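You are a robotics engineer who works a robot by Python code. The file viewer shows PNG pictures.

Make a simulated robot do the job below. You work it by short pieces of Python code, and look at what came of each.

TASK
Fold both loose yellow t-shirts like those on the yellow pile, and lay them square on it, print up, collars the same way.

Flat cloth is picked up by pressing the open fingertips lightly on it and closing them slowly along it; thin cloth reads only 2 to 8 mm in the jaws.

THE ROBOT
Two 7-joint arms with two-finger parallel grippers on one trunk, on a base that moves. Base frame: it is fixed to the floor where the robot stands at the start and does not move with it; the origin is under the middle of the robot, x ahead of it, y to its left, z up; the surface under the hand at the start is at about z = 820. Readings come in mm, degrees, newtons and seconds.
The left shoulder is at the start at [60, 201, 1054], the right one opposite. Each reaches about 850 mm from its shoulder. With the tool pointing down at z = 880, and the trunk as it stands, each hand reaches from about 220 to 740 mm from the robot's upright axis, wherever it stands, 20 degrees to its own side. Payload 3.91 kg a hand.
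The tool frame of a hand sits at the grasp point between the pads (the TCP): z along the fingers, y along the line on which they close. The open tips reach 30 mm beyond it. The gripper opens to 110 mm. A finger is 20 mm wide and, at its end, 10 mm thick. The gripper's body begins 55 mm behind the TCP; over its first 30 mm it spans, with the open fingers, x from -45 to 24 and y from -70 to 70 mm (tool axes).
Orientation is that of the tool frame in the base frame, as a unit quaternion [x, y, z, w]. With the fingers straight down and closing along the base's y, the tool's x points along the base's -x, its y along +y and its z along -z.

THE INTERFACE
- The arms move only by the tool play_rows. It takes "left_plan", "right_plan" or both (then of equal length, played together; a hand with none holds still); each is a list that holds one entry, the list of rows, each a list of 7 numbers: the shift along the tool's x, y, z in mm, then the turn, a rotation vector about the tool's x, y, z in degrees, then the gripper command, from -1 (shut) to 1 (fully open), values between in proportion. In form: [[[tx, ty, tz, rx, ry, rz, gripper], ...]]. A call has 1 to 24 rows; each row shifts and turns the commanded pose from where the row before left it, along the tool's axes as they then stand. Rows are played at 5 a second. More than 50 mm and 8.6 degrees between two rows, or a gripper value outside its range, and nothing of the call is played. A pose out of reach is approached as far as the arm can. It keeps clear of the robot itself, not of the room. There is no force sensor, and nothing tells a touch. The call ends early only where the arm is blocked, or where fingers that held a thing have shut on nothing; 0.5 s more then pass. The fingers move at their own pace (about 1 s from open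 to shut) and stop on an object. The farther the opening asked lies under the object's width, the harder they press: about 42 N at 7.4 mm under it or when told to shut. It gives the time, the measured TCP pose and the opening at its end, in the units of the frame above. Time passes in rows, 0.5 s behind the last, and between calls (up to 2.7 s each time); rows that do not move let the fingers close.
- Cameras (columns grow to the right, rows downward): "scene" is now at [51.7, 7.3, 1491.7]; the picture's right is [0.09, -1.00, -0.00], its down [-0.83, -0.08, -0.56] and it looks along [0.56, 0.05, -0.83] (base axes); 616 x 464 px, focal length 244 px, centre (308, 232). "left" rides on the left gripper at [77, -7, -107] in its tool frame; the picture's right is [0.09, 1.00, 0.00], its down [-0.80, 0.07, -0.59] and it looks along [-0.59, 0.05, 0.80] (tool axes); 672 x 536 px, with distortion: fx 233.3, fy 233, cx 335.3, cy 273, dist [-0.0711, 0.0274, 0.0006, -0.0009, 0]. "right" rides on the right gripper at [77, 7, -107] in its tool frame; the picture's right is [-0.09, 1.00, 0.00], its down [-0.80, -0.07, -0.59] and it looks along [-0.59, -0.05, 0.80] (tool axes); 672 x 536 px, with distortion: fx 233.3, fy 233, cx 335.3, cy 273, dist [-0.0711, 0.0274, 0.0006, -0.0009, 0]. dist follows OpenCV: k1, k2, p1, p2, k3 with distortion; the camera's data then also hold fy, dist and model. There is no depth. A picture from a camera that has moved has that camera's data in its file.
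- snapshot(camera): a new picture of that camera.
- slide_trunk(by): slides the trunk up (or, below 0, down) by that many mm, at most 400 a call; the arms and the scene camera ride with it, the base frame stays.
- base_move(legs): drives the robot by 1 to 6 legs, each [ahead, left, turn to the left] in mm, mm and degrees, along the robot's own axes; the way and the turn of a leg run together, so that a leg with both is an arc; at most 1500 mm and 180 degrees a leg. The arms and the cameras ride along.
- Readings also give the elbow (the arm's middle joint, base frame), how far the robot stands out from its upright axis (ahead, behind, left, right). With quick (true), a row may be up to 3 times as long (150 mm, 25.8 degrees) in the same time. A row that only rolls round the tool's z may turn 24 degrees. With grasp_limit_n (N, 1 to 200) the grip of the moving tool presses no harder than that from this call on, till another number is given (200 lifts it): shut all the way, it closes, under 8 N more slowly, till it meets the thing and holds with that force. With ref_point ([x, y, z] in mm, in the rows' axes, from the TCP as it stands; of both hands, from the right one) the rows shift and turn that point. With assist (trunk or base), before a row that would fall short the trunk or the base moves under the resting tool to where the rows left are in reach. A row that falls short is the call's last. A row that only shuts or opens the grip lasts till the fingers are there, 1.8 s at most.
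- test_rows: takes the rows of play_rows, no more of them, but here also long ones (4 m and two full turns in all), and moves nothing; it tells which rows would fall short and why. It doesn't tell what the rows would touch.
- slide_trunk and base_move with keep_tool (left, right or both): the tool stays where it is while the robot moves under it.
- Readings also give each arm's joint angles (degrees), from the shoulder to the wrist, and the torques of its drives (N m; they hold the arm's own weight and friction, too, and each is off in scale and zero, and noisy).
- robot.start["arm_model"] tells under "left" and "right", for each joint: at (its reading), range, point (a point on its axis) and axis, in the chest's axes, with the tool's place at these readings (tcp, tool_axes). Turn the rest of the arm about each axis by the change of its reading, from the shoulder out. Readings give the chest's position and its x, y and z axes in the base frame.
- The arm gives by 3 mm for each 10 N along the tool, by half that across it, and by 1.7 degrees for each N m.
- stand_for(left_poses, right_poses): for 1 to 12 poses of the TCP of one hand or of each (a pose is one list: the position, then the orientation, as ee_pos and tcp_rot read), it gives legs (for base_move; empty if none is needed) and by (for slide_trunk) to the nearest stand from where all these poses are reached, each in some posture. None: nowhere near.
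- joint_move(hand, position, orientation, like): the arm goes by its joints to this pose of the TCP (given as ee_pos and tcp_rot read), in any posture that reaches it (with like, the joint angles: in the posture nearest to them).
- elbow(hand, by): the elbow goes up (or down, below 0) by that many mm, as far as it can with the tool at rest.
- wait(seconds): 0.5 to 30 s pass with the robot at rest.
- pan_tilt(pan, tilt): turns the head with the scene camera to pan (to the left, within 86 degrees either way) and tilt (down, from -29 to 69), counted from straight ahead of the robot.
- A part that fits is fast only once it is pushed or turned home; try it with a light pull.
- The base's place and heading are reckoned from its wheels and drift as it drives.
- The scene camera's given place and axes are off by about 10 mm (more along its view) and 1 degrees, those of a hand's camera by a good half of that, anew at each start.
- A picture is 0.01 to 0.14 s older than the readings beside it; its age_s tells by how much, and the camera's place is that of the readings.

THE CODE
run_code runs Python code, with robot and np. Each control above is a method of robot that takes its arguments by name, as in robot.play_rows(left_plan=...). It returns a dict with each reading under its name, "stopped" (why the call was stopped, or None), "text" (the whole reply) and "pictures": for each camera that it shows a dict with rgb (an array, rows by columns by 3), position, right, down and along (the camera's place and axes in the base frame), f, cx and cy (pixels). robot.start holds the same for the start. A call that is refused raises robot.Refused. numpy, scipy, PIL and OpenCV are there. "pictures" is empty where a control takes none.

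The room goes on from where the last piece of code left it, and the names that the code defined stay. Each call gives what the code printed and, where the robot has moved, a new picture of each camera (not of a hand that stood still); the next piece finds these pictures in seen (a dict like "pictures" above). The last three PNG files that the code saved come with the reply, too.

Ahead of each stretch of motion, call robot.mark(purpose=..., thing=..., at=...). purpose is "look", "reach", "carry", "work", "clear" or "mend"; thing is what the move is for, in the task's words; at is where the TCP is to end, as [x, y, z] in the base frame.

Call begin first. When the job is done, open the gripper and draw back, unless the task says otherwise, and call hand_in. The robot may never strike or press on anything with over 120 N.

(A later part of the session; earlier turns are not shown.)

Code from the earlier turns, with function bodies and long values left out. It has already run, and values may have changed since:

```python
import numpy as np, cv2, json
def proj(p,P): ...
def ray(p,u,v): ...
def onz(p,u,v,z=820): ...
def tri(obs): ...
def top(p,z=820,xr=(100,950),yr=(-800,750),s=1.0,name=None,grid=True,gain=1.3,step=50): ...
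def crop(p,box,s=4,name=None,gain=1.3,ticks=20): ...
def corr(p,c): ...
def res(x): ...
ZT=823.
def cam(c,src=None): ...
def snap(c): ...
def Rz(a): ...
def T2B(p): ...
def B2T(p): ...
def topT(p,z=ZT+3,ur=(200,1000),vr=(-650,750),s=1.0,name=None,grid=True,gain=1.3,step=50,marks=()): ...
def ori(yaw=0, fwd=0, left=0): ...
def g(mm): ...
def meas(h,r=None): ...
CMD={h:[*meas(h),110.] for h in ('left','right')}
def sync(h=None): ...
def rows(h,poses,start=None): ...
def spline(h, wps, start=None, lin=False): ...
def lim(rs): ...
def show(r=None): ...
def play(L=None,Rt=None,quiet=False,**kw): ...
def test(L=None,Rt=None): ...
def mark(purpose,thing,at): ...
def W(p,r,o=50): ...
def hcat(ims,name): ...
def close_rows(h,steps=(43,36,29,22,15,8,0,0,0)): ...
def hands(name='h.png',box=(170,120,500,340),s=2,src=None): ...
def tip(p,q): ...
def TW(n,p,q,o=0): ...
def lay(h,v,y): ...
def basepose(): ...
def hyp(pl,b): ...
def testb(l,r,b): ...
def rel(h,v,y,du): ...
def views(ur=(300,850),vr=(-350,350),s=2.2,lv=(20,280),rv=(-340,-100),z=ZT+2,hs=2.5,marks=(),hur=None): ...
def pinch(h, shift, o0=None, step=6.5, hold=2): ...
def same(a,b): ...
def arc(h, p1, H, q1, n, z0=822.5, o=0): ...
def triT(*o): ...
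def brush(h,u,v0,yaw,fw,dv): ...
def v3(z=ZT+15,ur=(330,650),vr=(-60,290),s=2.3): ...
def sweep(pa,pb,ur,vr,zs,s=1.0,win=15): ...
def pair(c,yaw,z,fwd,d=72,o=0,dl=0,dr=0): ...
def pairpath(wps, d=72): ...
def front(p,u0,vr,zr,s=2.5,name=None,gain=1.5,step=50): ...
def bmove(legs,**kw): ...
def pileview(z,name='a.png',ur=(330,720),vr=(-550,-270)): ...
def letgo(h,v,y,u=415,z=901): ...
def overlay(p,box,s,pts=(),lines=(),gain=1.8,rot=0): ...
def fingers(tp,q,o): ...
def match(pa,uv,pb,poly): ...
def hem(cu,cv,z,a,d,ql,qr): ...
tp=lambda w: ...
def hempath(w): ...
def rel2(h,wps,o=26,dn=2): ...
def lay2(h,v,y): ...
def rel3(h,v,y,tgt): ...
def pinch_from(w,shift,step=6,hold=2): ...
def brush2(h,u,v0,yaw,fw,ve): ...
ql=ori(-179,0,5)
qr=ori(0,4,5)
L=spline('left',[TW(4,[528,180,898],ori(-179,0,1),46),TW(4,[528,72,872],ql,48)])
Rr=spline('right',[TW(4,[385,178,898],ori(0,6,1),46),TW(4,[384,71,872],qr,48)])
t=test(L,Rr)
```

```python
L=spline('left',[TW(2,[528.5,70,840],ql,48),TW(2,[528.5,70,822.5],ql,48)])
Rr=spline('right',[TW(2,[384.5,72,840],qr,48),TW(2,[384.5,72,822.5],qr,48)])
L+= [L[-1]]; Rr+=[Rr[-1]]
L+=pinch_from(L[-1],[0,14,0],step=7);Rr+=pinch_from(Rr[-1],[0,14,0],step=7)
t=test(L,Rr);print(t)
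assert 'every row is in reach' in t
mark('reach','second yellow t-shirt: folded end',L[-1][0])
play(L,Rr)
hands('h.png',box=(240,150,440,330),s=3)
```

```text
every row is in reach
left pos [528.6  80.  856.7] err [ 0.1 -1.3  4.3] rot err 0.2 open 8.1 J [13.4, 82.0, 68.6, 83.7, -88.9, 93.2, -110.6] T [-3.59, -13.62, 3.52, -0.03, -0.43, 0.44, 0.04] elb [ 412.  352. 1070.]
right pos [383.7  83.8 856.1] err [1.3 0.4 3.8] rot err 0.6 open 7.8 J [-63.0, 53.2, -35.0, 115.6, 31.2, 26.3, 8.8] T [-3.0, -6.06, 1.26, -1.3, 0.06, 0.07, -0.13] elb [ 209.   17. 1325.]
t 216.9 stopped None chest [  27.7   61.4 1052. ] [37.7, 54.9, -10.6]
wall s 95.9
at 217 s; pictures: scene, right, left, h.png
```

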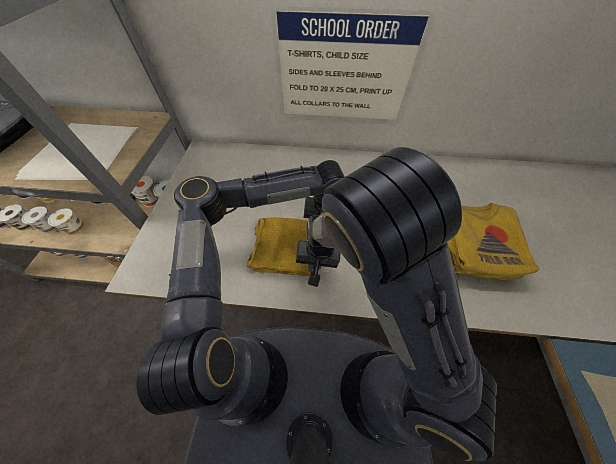

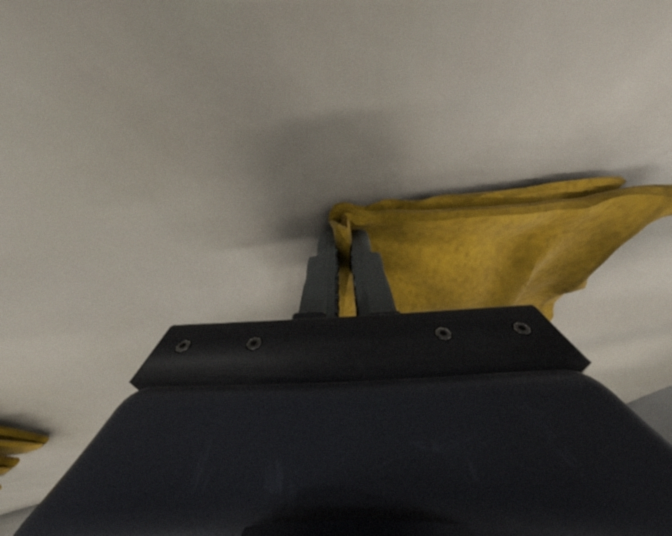

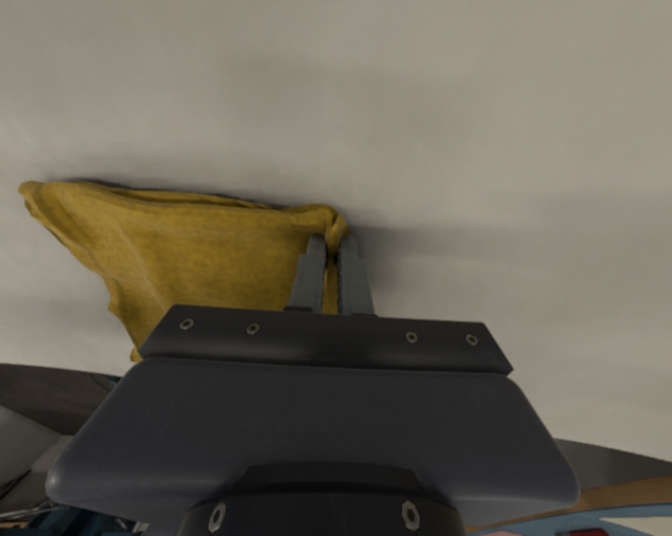

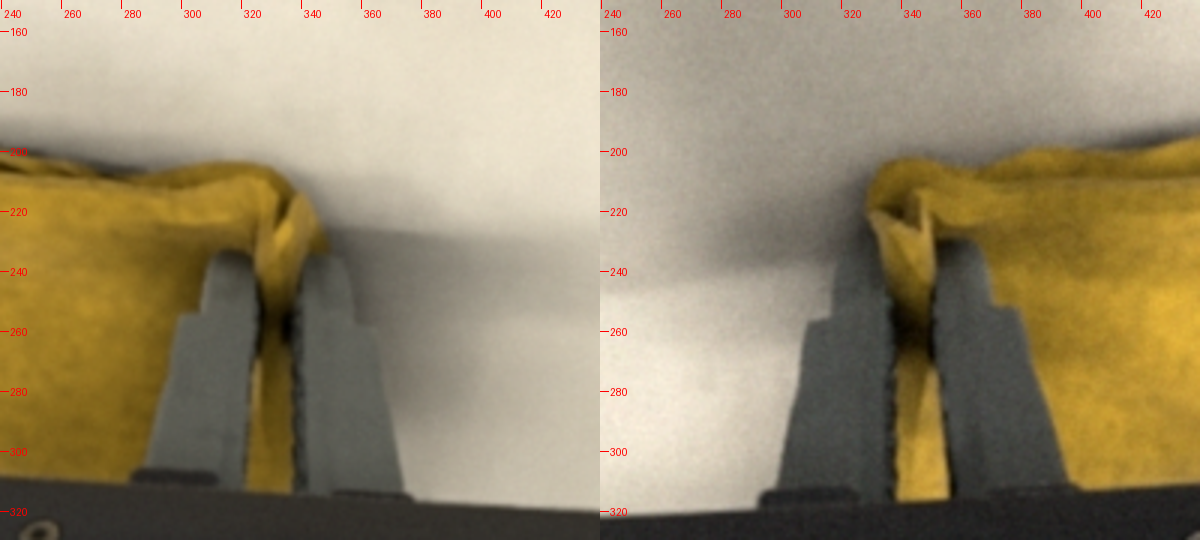

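```python
L,Rr=pairpath([(0,456.5,85,822.5,0,0,5,4),(4,456.5,98,895,0,0,5,4),(5,460,125,1030,3,1,3,4),(4,490,100,1120,24,8,1,3),(6,590,-30,1175,64,25,0,1),(5,664,-155,1188,90,37,0,0)])
print(len(L),lim(rows('left',L)),lim(rows('right',Rr)));t=test(L,Rr);print(t)
for a,b in list(zip(L,Rr))[::3]: print(np.round(tp(a)),np.round(tp(b)))
```

```text
24 [30.   7.6] [40.1  7.6]
every row is in reach
[528.  88. 838.] [384.  88. 838.]
[528.  98. 895.] [384.  98. 895.]
[530. 119. 975.] [386. 116. 975.]
[ 535.  130. 1055.] [ 392.  116. 1055.]
[ 556.  129. 1120.] [ 424.   71. 1120.]
[ 588.   95. 1155.] [ 484.   -5. 1155.]
[ 622.   35. 1175.] [ 558.  -95. 1175.]
[ 647.  -32. 1185.] [ 623. -174. 1185.]
at 217 s; pictures: scene
```

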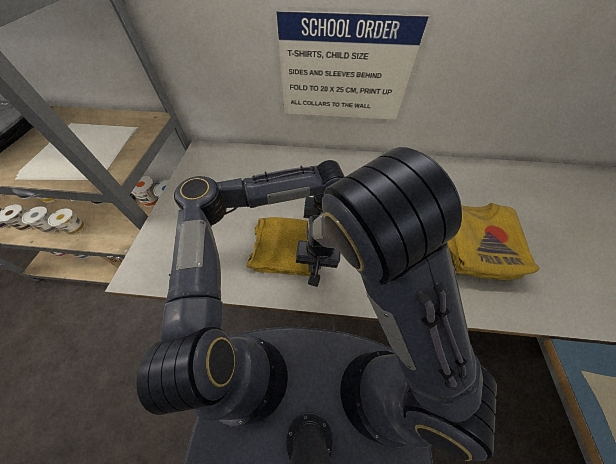

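```python
mark('carry','second yellow t-shirt, folded, to the yellow pile',L[-1][0])
play(L,Rr)
p=snap('scene')
front(p,664,(-330,20),(880,1240),s=2.5,name='a.png')
pileview(905,name='b.png')
```

```text
left pos [ 645.8  -82.9 1210.5] err [-0.1  0.1 -1.5] rot err 0.4 open 6.9 J [-38.3, 66.5, 44.6, 19.5, -81.0, 88.2, -47.7] T [-7.1, -20.12, 1.86, -3.01, -0.64, -0.38, 0.01] elb [ 330.  128. 1246.]
right pos [ 645.5 -228.4 1210.6] err [-0.4 -1.4 -1.4] rot err 0.5 open 6.9 J [-28.5, 24.5, -39.6, 65.8, 1.8, 55.0, -99.8] T [-5.92, -7.64, 0.26, -10.47, -0.21, -0.59, -0.18] elb [ 209. -182. 1365.]
t 222.8 stopped None chest [  29.1   60.5 1053.3] [37.7, 55.0, -10.6]
wall s 160.1
at 224 s; pictures: scene, right, left, a.png, b.png
```

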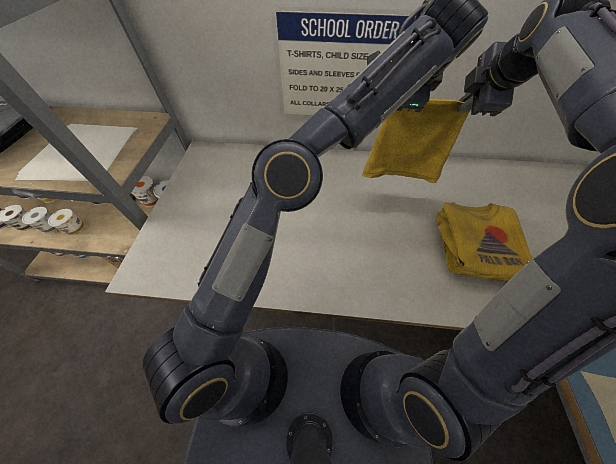

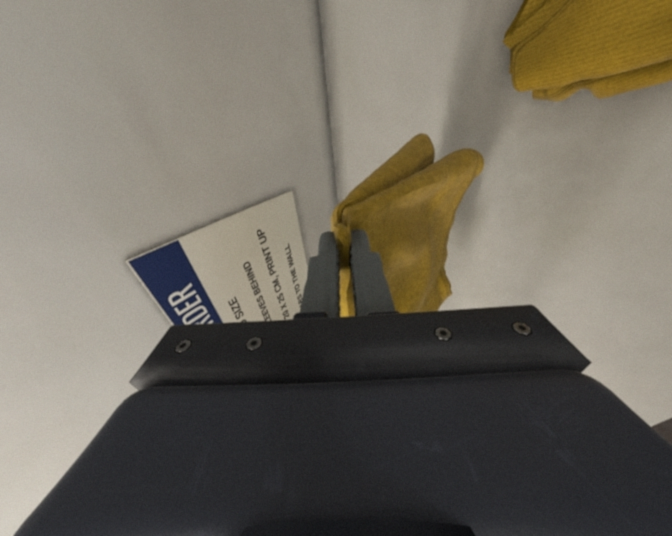

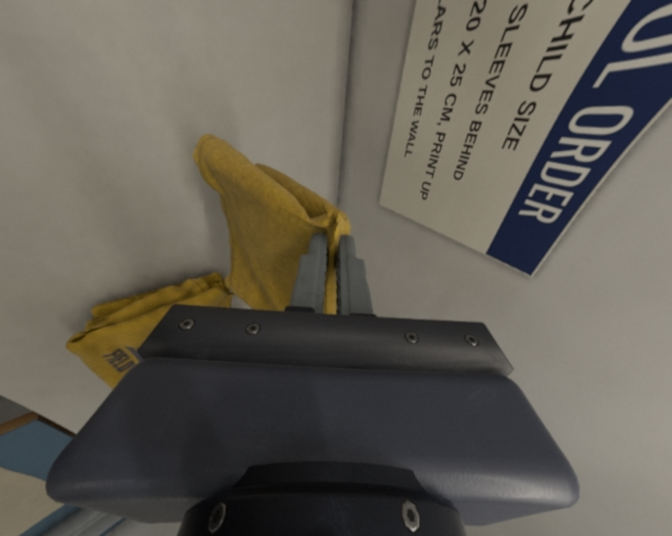

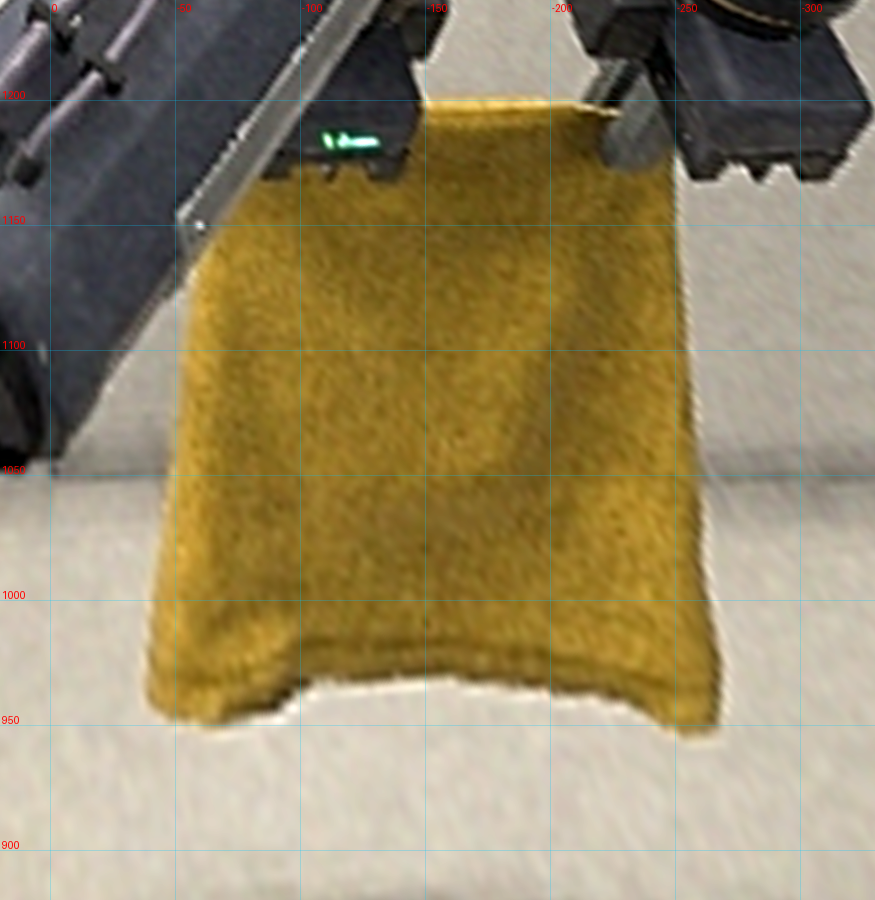

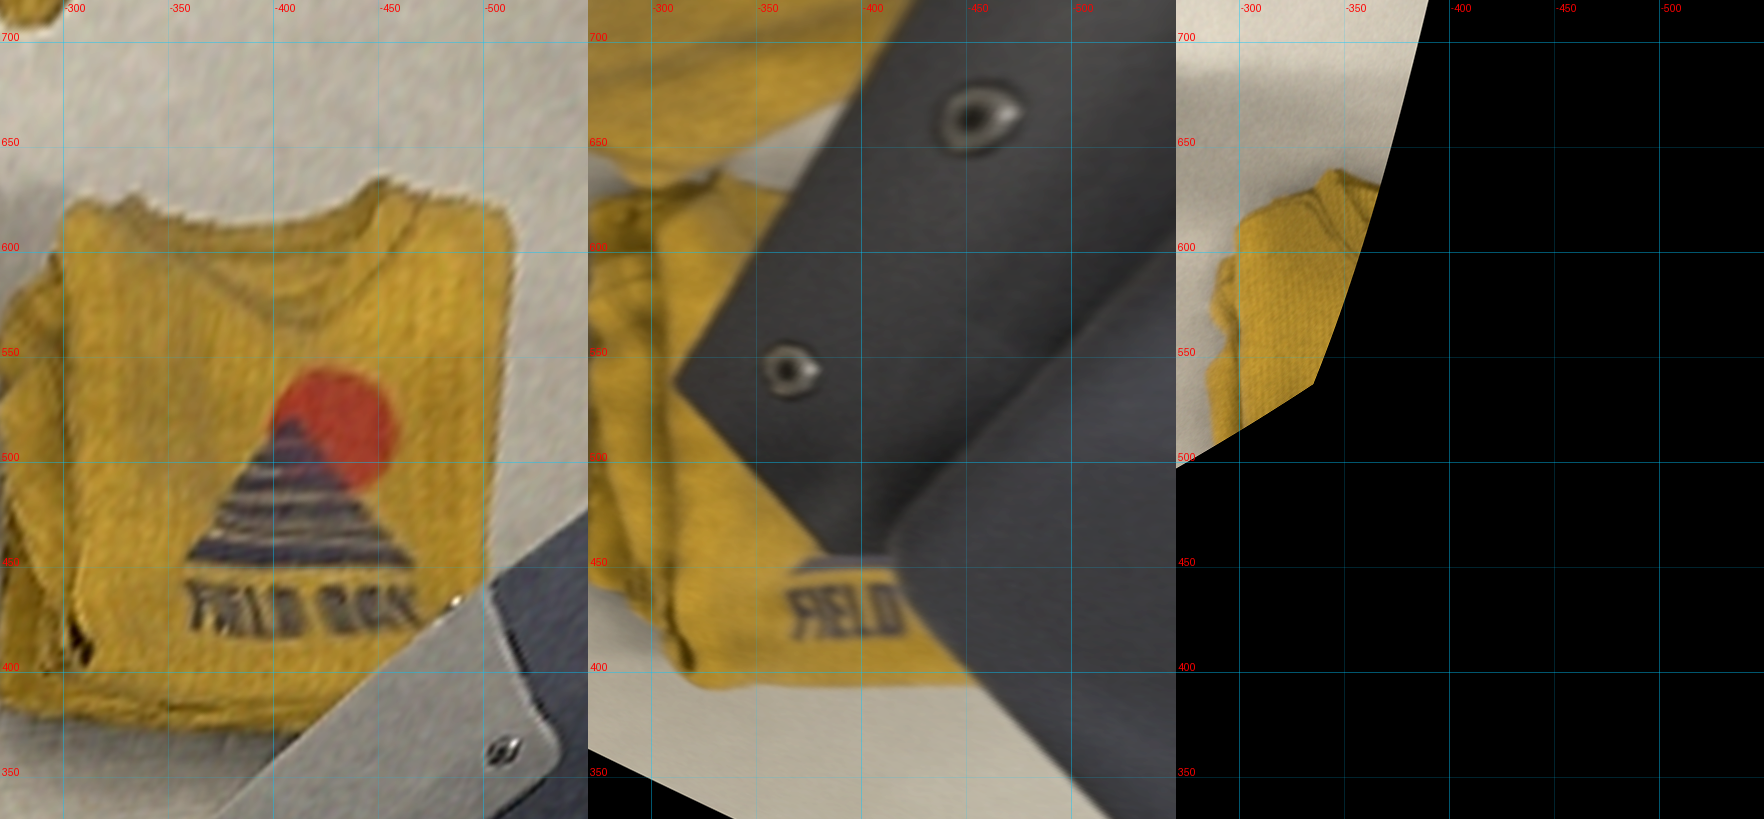

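```python
pl,pr,ps=snap('left'),snap('right'),snap('scene')
hcat([crop(pl,(170,110,370,330),4,gain=1.9),crop(pr,(310,110,510,330),4,gain=1.9)],'a.png')
crop(ps,(350,85,490,200),8,name='b.png',gain=1.6)
```

```text
at 224 s; pictures: a.png, b.png
```

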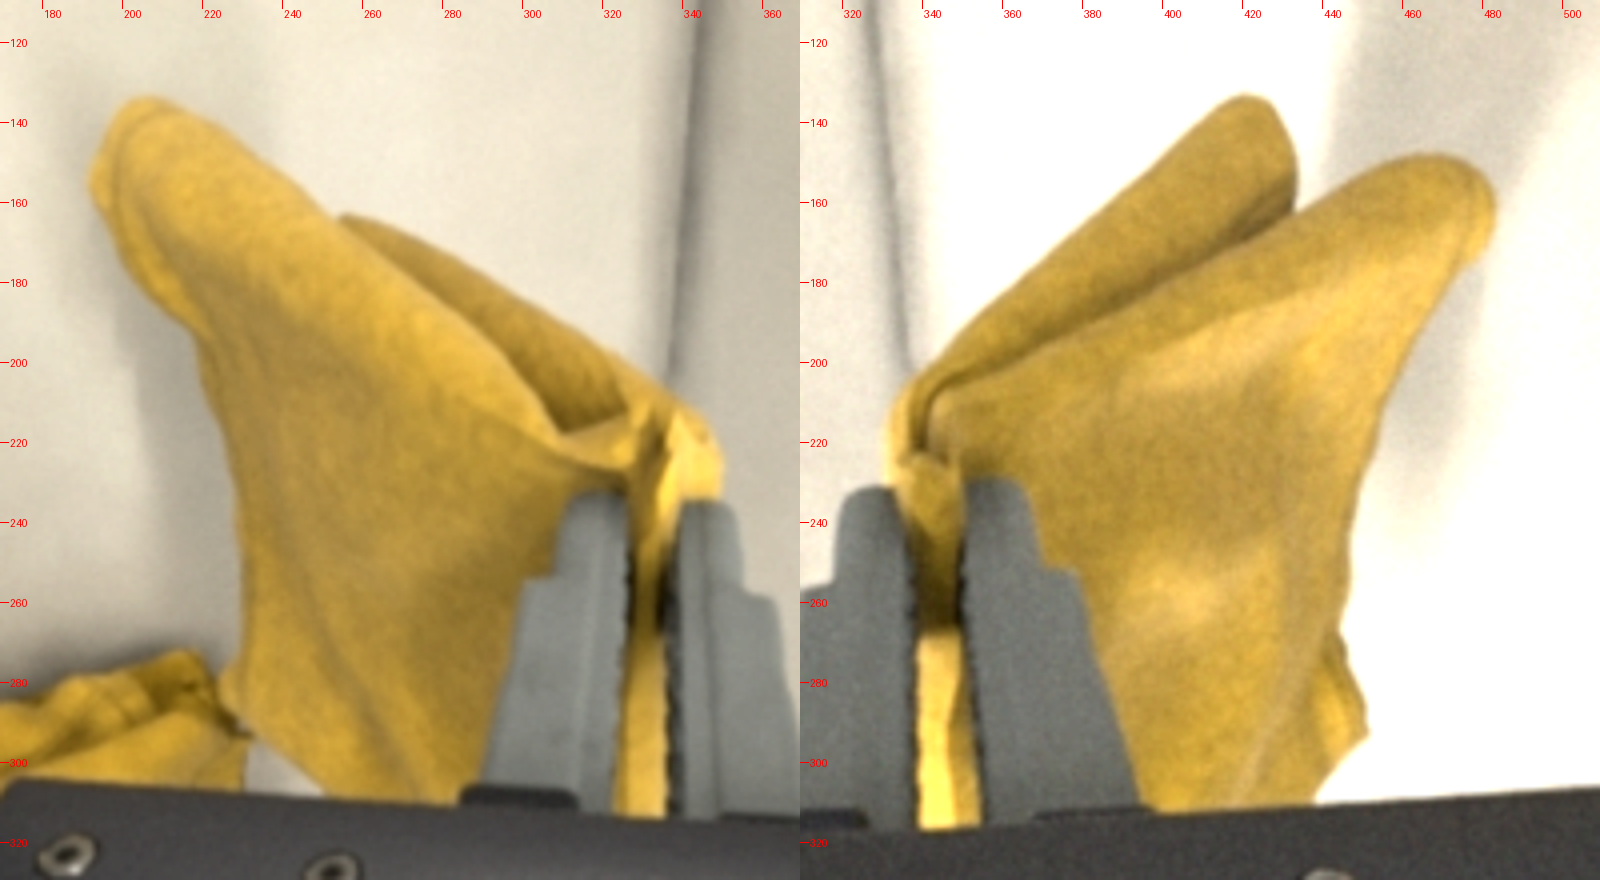

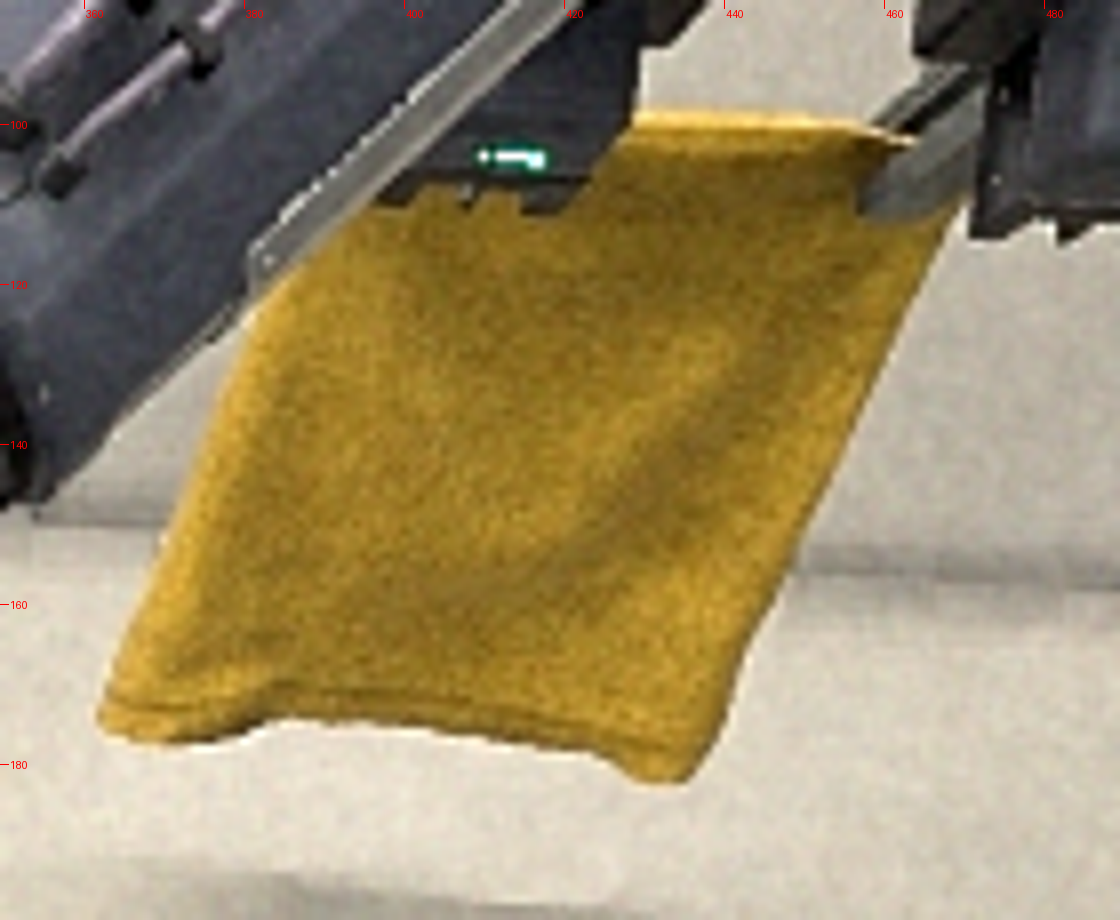

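```python
print(triT((pl,200,140),(ps,363,173)),triT((pr,478,155),(ps,437,180)))
mark('carry','second yellow t-shirt, folded, to the yellow pile',[646,-415,1210])
r=bmove([[0,-260,0]])
pl,pr,ps=snap('left'),snap('right'),snap('scene')
front(ps,664,(-590,-240),(880,1240),s=2.5,name='a.png')
pileview(912,name='b.png')
```

```text
(array([627.6, -39.4, 998.5]), np.float64(4.1)) (array([ 623.8, -246.8,  993.7]), np.float64(0.6))
left pos [ 646.6 -348.9 1210.1] err [0. 0. 0.] rot err 0.0 open 6.9 J [-38.4, 66.6, 44.6, 19.2, -81.0, 88.2, -47.8] T [-5.84, -21.1, 1.44, -2.76, -0.74, -0.48, 0.07] elb [ 330. -138. 1246.]
right pos [ 646.4 -494.7 1210.4] err [0. 0. 0.] rot err 0.0 open 6.9 J [-28.4, 24.5, -39.6, 65.8, 1.8, 55.0, -99.9] T [-6.54, -7.74, 0.85, -10.6, -0.17, -0.6, -0.15] elb [ 211. -449. 1365.]
t 226.4 stopped None chest [  29.6 -205.9 1053.3] [-9.1, -204.2, -10.5]
wall 47.645467042922974
at 227 s; pictures: scene, right, left, a.png, b.png
```

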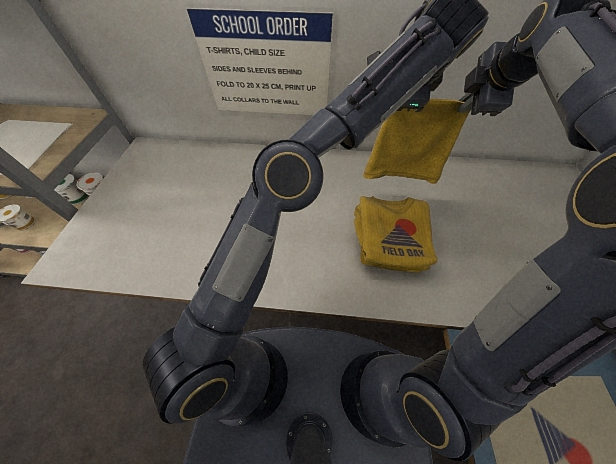

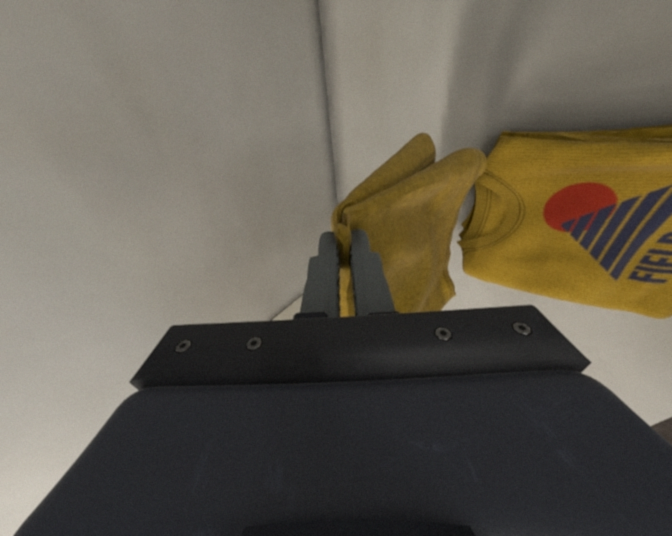

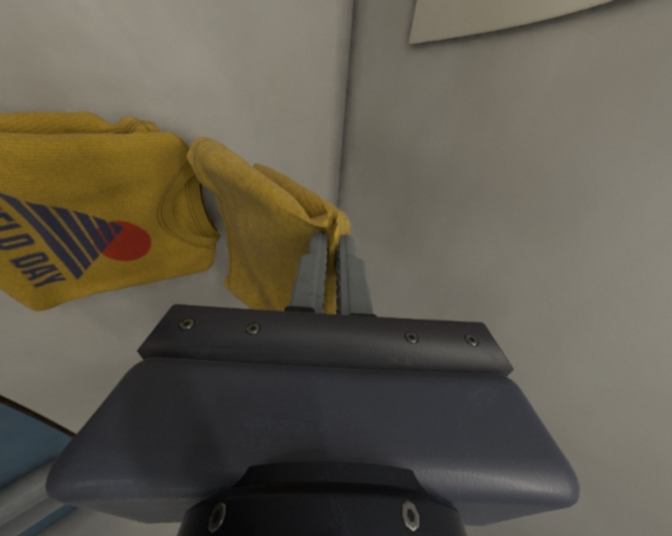

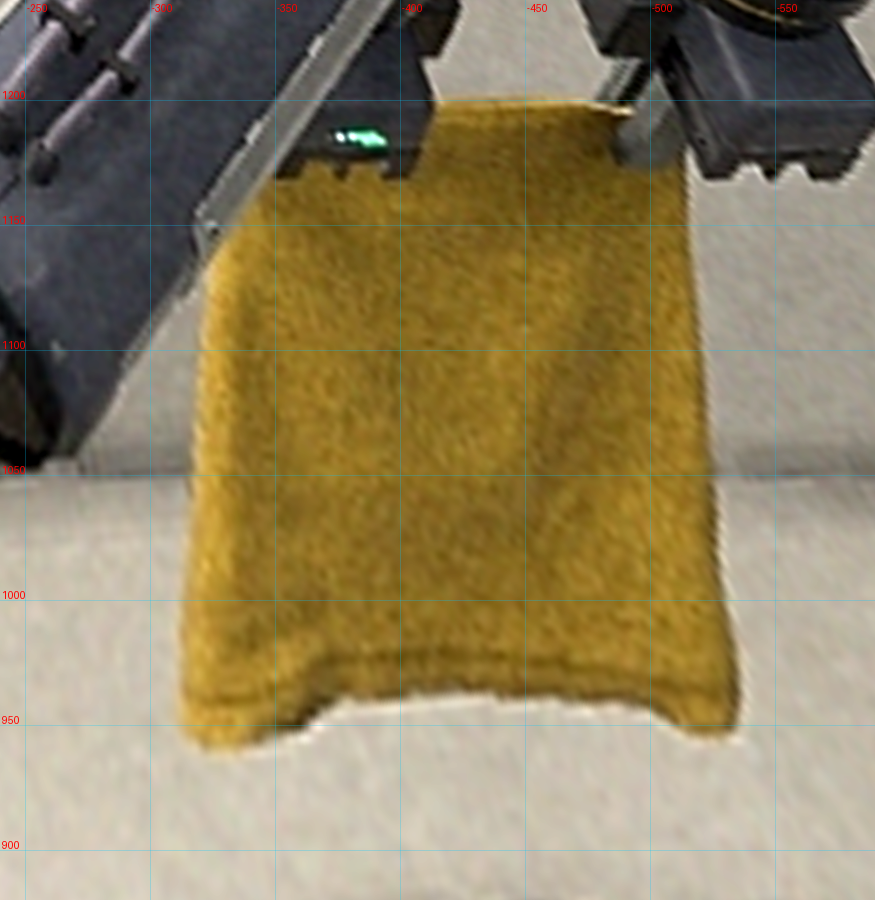

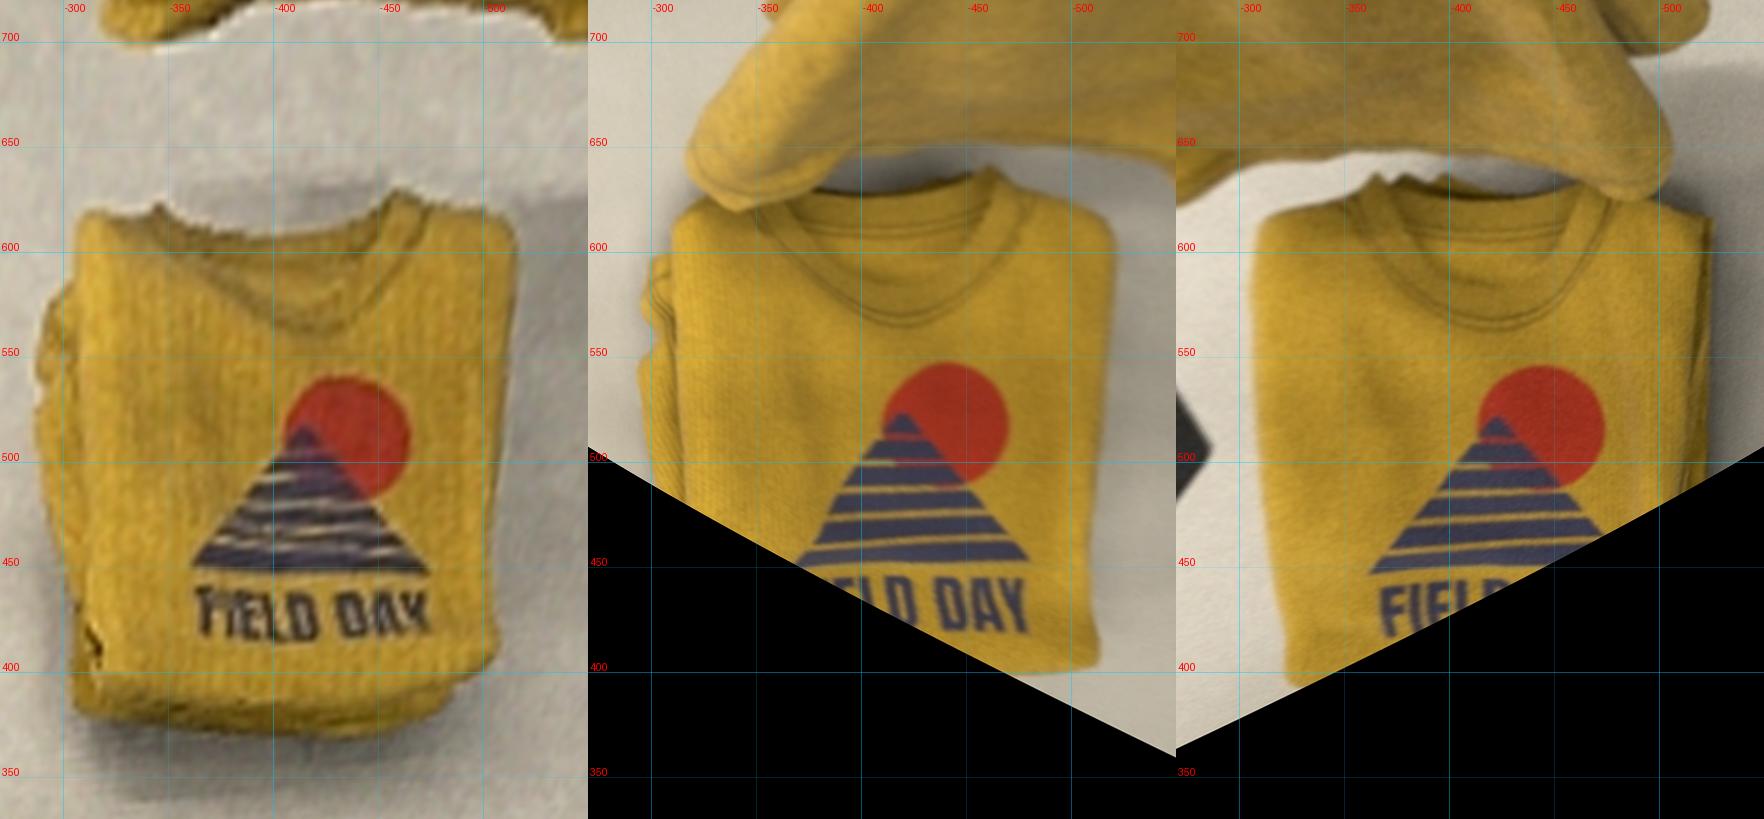

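```python
def px(p,u,v,z=912): return tuple(proj(p,T2B([u,v,z])))
def pv(x,y,k): return (720-y/2.1, -270-(x-588*k)/2.1)
pts={'apex':[(303,424),(903,411),(1497,415)],'baseL':[(190,567),(795,566),(1368,573)],'sunTop':[(347,376),(945,362),(1541,365)],'collarLow':[(315,332),(900,326),(1495,330)],'collarTipR':[(397,189),(991,167),None],'shoulderL':[(85,213),(676,218),(1262,222)],'nearR':[(497,660),(1099,662),None],'nearL':[(100,683),None,(1290,684)],'shoulderR':[(512,230),(1112,225),(1690,218)]}
for k,v in pts.items():
    o=[(c,*px(c,*pv(*q,i))) for i,(c,q) in enumerate(zip((ps,pl,pr),v)) if q]
    print(k,triT(*o), triT(*o[1:]) if len(o)==3 else '')
hcat([crop(pl,(170,110,370,330),4,gain=1.9),crop(pr,(310,110,510,330),4,gain=1.9)],'a.png')
crop(ps,(340,85,490,290),5,name='b.png',gain=1.6)
```

```text
apex (array([ 522.7, -419.8,  905.8]), np.float64(1.6)) (array([ 522.8, -421.5,  908.3]), np.float64(1.0))
baseL (array([ 449.7, -363.7,  914.4]), np.float64(7.7)) (array([ 451.9, -366.5,  920.9]), np.float64(2.9))
sunTop (array([ 546.6, -440.9,  905. ]), np.float64(1.3)) (array([ 546.5, -442.2,  907.1]), np.float64(0.7))
collarLow (array([ 563.8, -420.5,  909.1]), np.float64(1.0)) (array([ 563.6, -420.2,  907.7]), np.float64(0.8))
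collarTipR (array([ 642.3, -466.3,  899.7]), np.float64(0.9)) 
shoulderL (array([ 615.5, -311.2,  914. ]), np.float64(1.0)) (array([ 615.1, -311.8,  913.3]), np.float64(0.9))
nearR (array([ 405.9, -509. ,  913.6]), np.float64(1.9)) 
nearL (array([ 394.3, -320.1,  909.2]), np.float64(3.9)) 
shoulderR (array([ 613.7, -516.1,  911.9]), np.float64(2.6)) (array([ 613.9, -515.6,  918.2]), np.float64(1.6))
at 227 s; pictures: a.png, b.png
```

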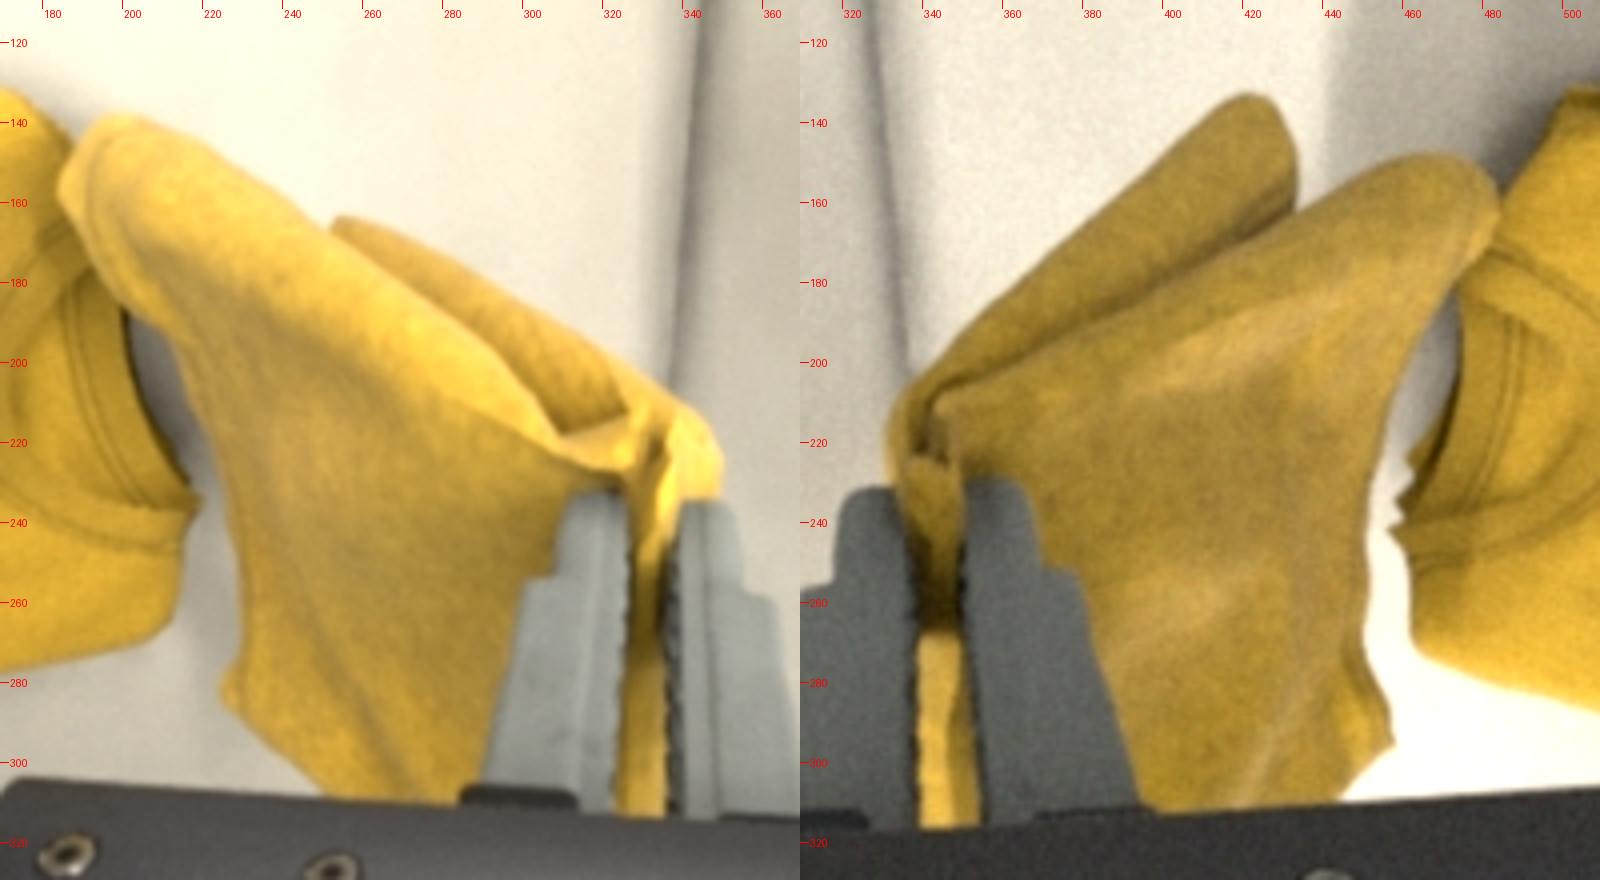

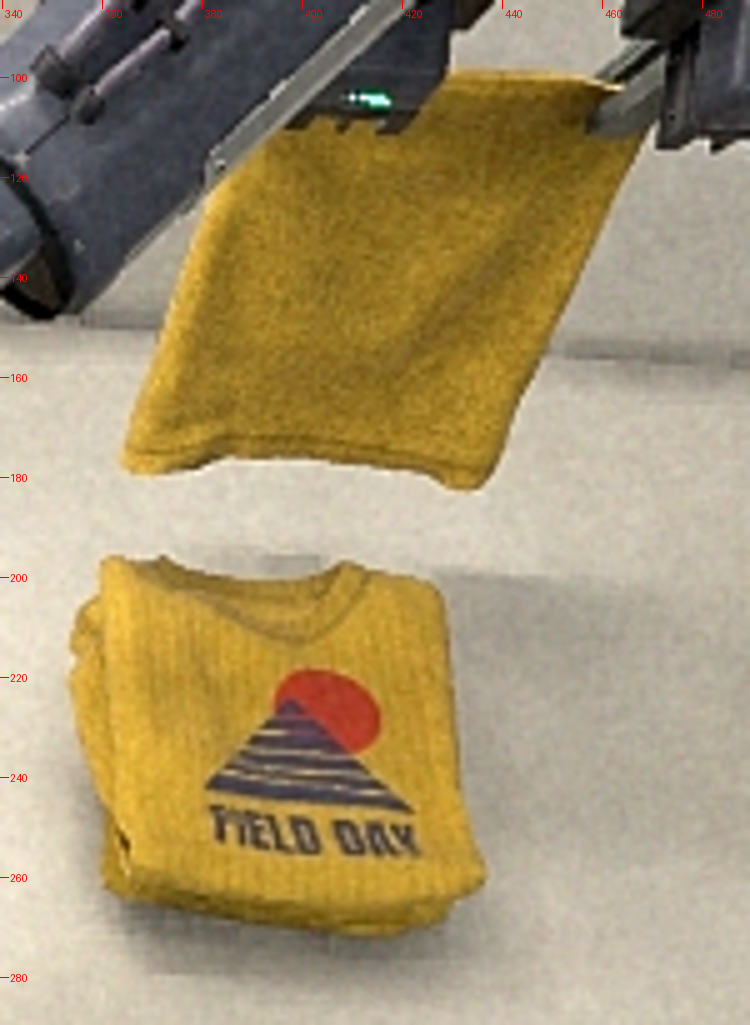

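```python
c=(tp(CMD['left'])+tp(CMD['right']))/2;print(c)
L,Rr=pairpath([(0,c[0],c[1],c[2],90,37,0,0),(2,661,-419,1155,90,37,0,0),(2,634,-418,1115,90,36,0,0),(5,537,-417,1030,90,34,0,0),(4,454,-416,960,90,31,0,0),(3,421,-416,932,90,30,0,0)])
print(len(L),lim(rows('left',L)),lim(rows('right',Rr)));t=test(L,Rr);print(t)
assert 'every row is in reach' in t
mark('carry','second yellow t-shirt, folded, onto the yellow pile',L[-1][0])
play(L,Rr)
pileview(930,name='b.png')
crop(snap('scene'),(320,150,480,290),6,name='a.png',gain=1.5)
```

```text
[ 664.58 -421.64 1186.31]
16 [29.4  0.9] [29.4  0.9]
every row is in reach
left pos [ 406.5 -343.1  957.7] err [ 0.5  0.9 -0.3] rot err 0.1 open 6.9 J [-27.1, 57.5, 43.8, 101.9, -83.3, 72.2, 19.8] T [-4.49, -15.35, 6.18, -2.38, -0.46, 0.42, 0.13] elb [ 340.  -62. 1268.]
right pos [ 406.1 -486.1  957.8] err [ 0.1  1.9 -0.2] rot err 0.3 open 6.9 J [-49.7, 4.2, -63.9, 136.3, -40.0, 9.8, -70.5] T [-2.95, 0.77, 1.59, -5.96, -0.37, -0.4, -0.12] elb [ 103. -504. 1377.]
t 232.1 stopped None chest [  28.7 -205.4 1053.2] [-9.1, -204.2, -10.5]
wall s 203.9
at 232 s; pictures: scene, right, left, b.png, a.png
```

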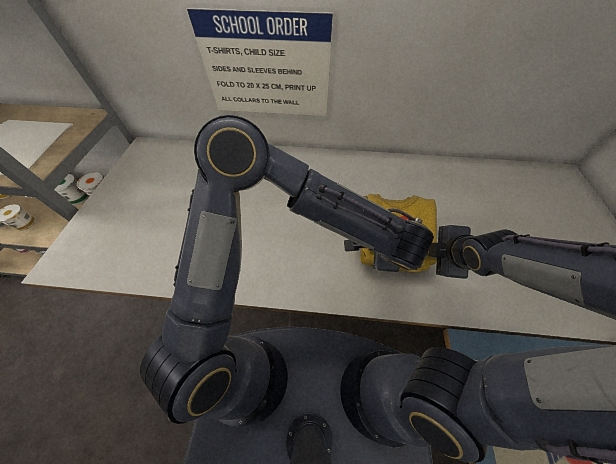

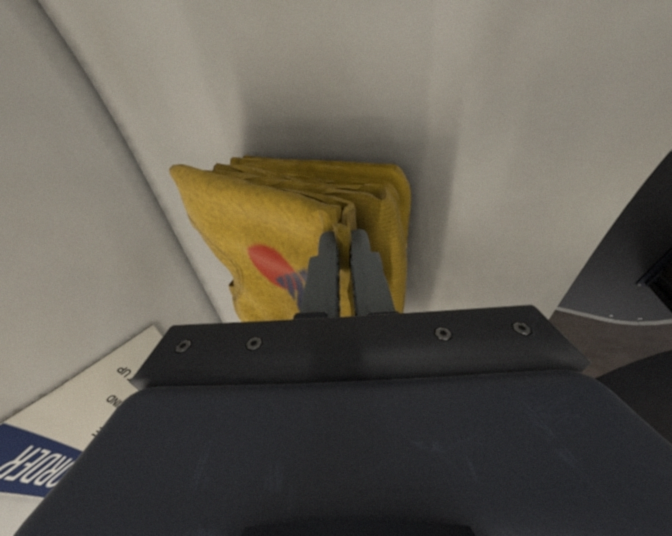

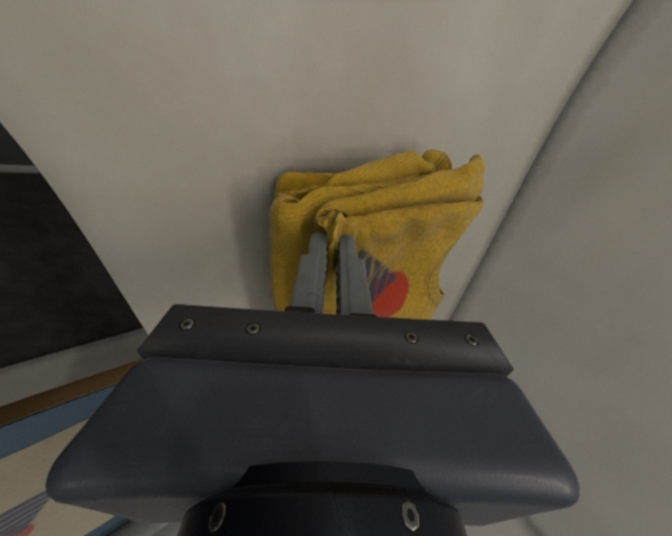

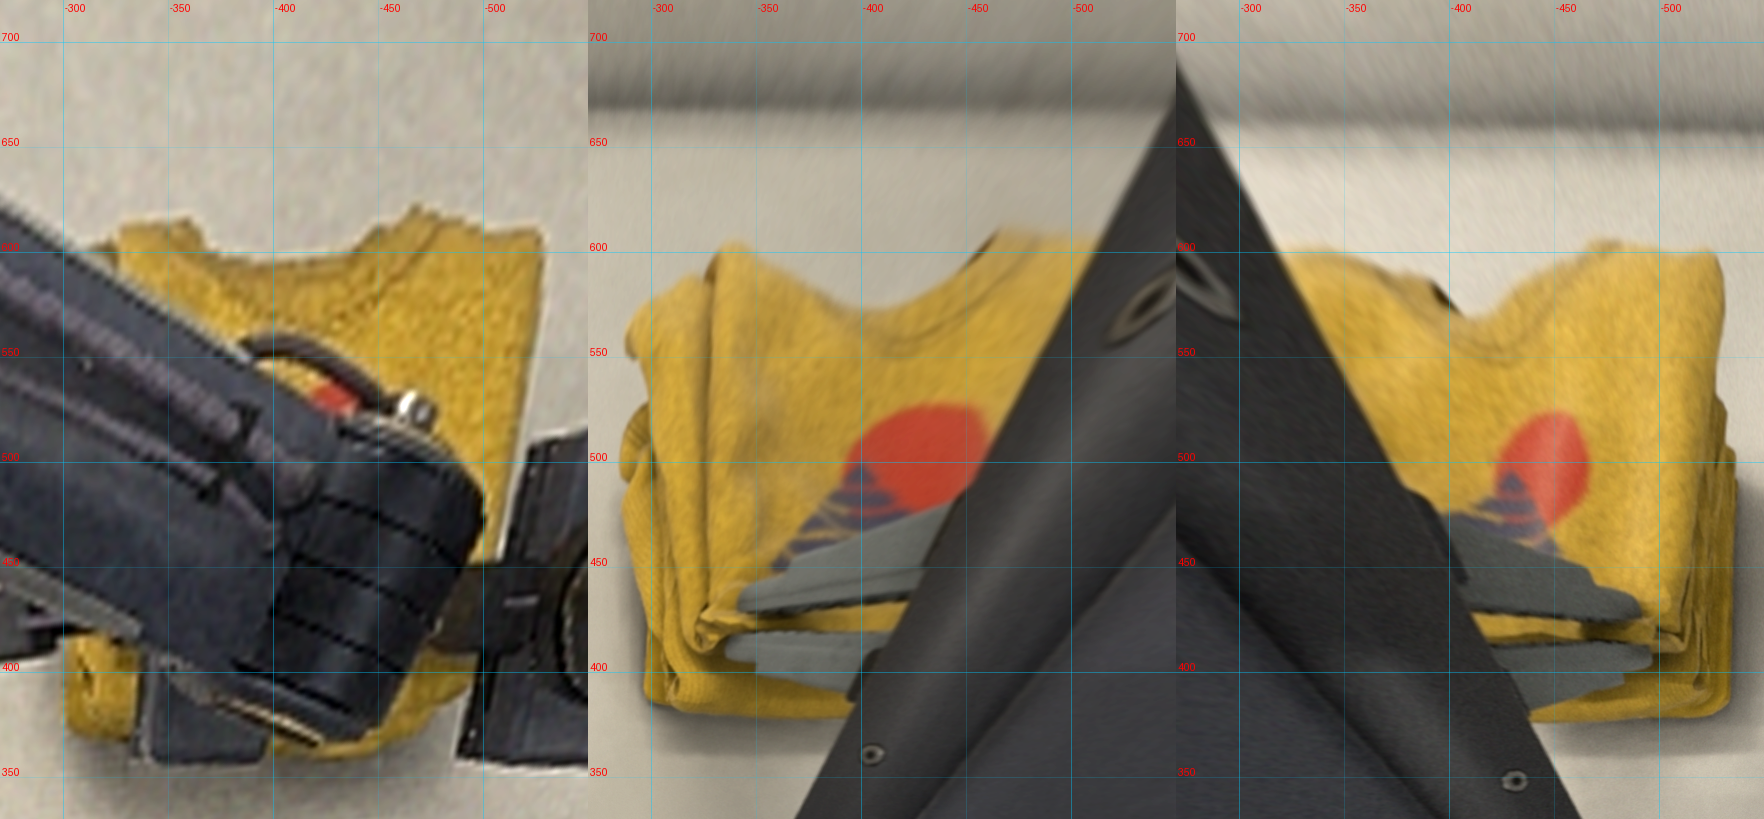

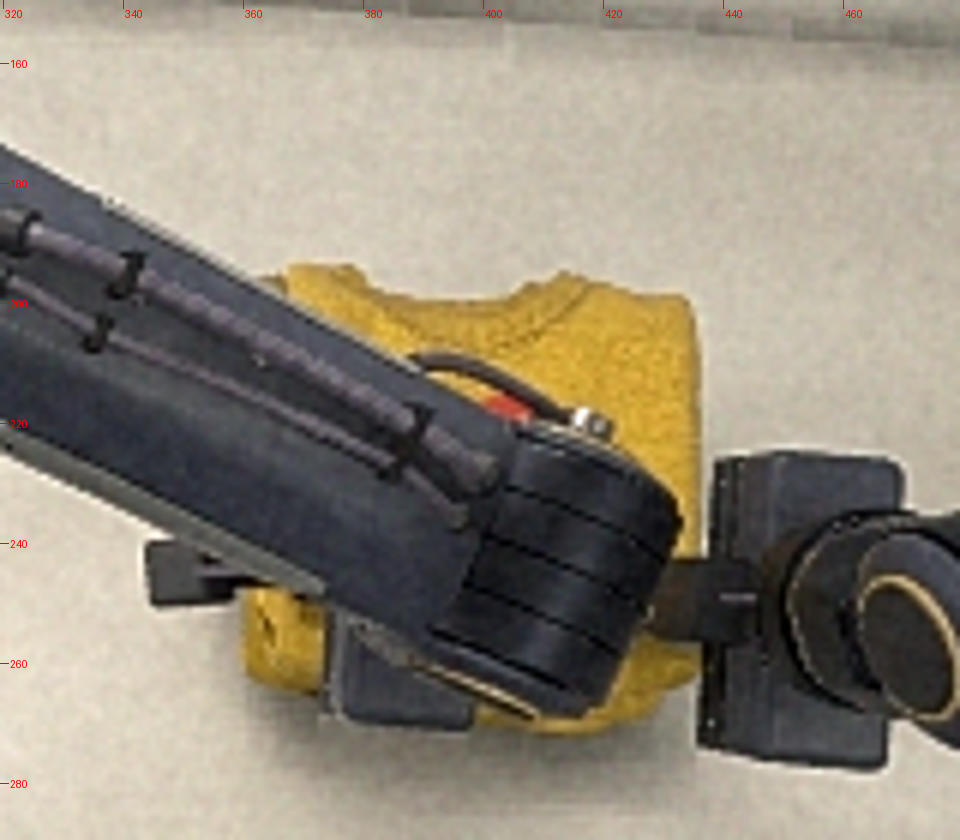

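```python
def letgo2(h,v,y,end,u=422,z=928):
    q=ori(y,30);p=np.array([u,v,z]);zz=q.apply([0,0,1])
    a=spline(h,[TW(1,p,q,0),TW(1,p,q,30),TW(2,p,q,30)],lin=True)
    a+=spline(h,[TW(2,p-zz*40+[-4,0,0],ori(y,26),32),TW(4,end,ori(y,8),45)],start=a[-1])
    return a
L=letgo2('left',-344,-90,[440,-265,1030]);Rr=letgo2('right',-488,90,[440,-545,1030])
print(lim(rows('left',L)),lim(rows('right',Rr)));t=test(L,Rr);print(t)
assert 'every row is in reach' in t
mark('clear','second yellow t-shirt on the yellow pile',L[-1][0])
play(L,Rr)
pileview(930,name='b.png')
crop(snap('scene'),(320,150,480,290),6,name='a.png',gain=1.5)
```

```text
[42.8  4.5] [37.1  4.5]
every row is in reach
left pos [ 437.2 -263.3 1059.4] err [ 1.4  1.7 -0.3] rot err 0.3 open 44.7 J [-8.3, 47.8, 58.6, 89.5, -55.9, 85.1, -12.9] T [-5.83, -13.81, 6.15, -3.47, -0.25, 0.08, 0.04] elb [ 334.   42. 1279.]
right pos [ 436.3 -542.4 1060. ] err [0.5 2.6 0.3] rot err 0.3 open 44.7 J [-55.9, 12.8, -75.9, 102.9, -4.3, 59.7, -107.9] T [-3.57, 0.02, 1.0, -8.33, -0.21, -0.19, -0.05] elb [ 130. -461. 1384.]
t 235.2 stopped None chest [  29.1 -205.1 1052.9] [-9.2, -204.2, -10.5]
wall s 140.0
at 235 s; pictures: scene, right, left, b.png, a.png
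```

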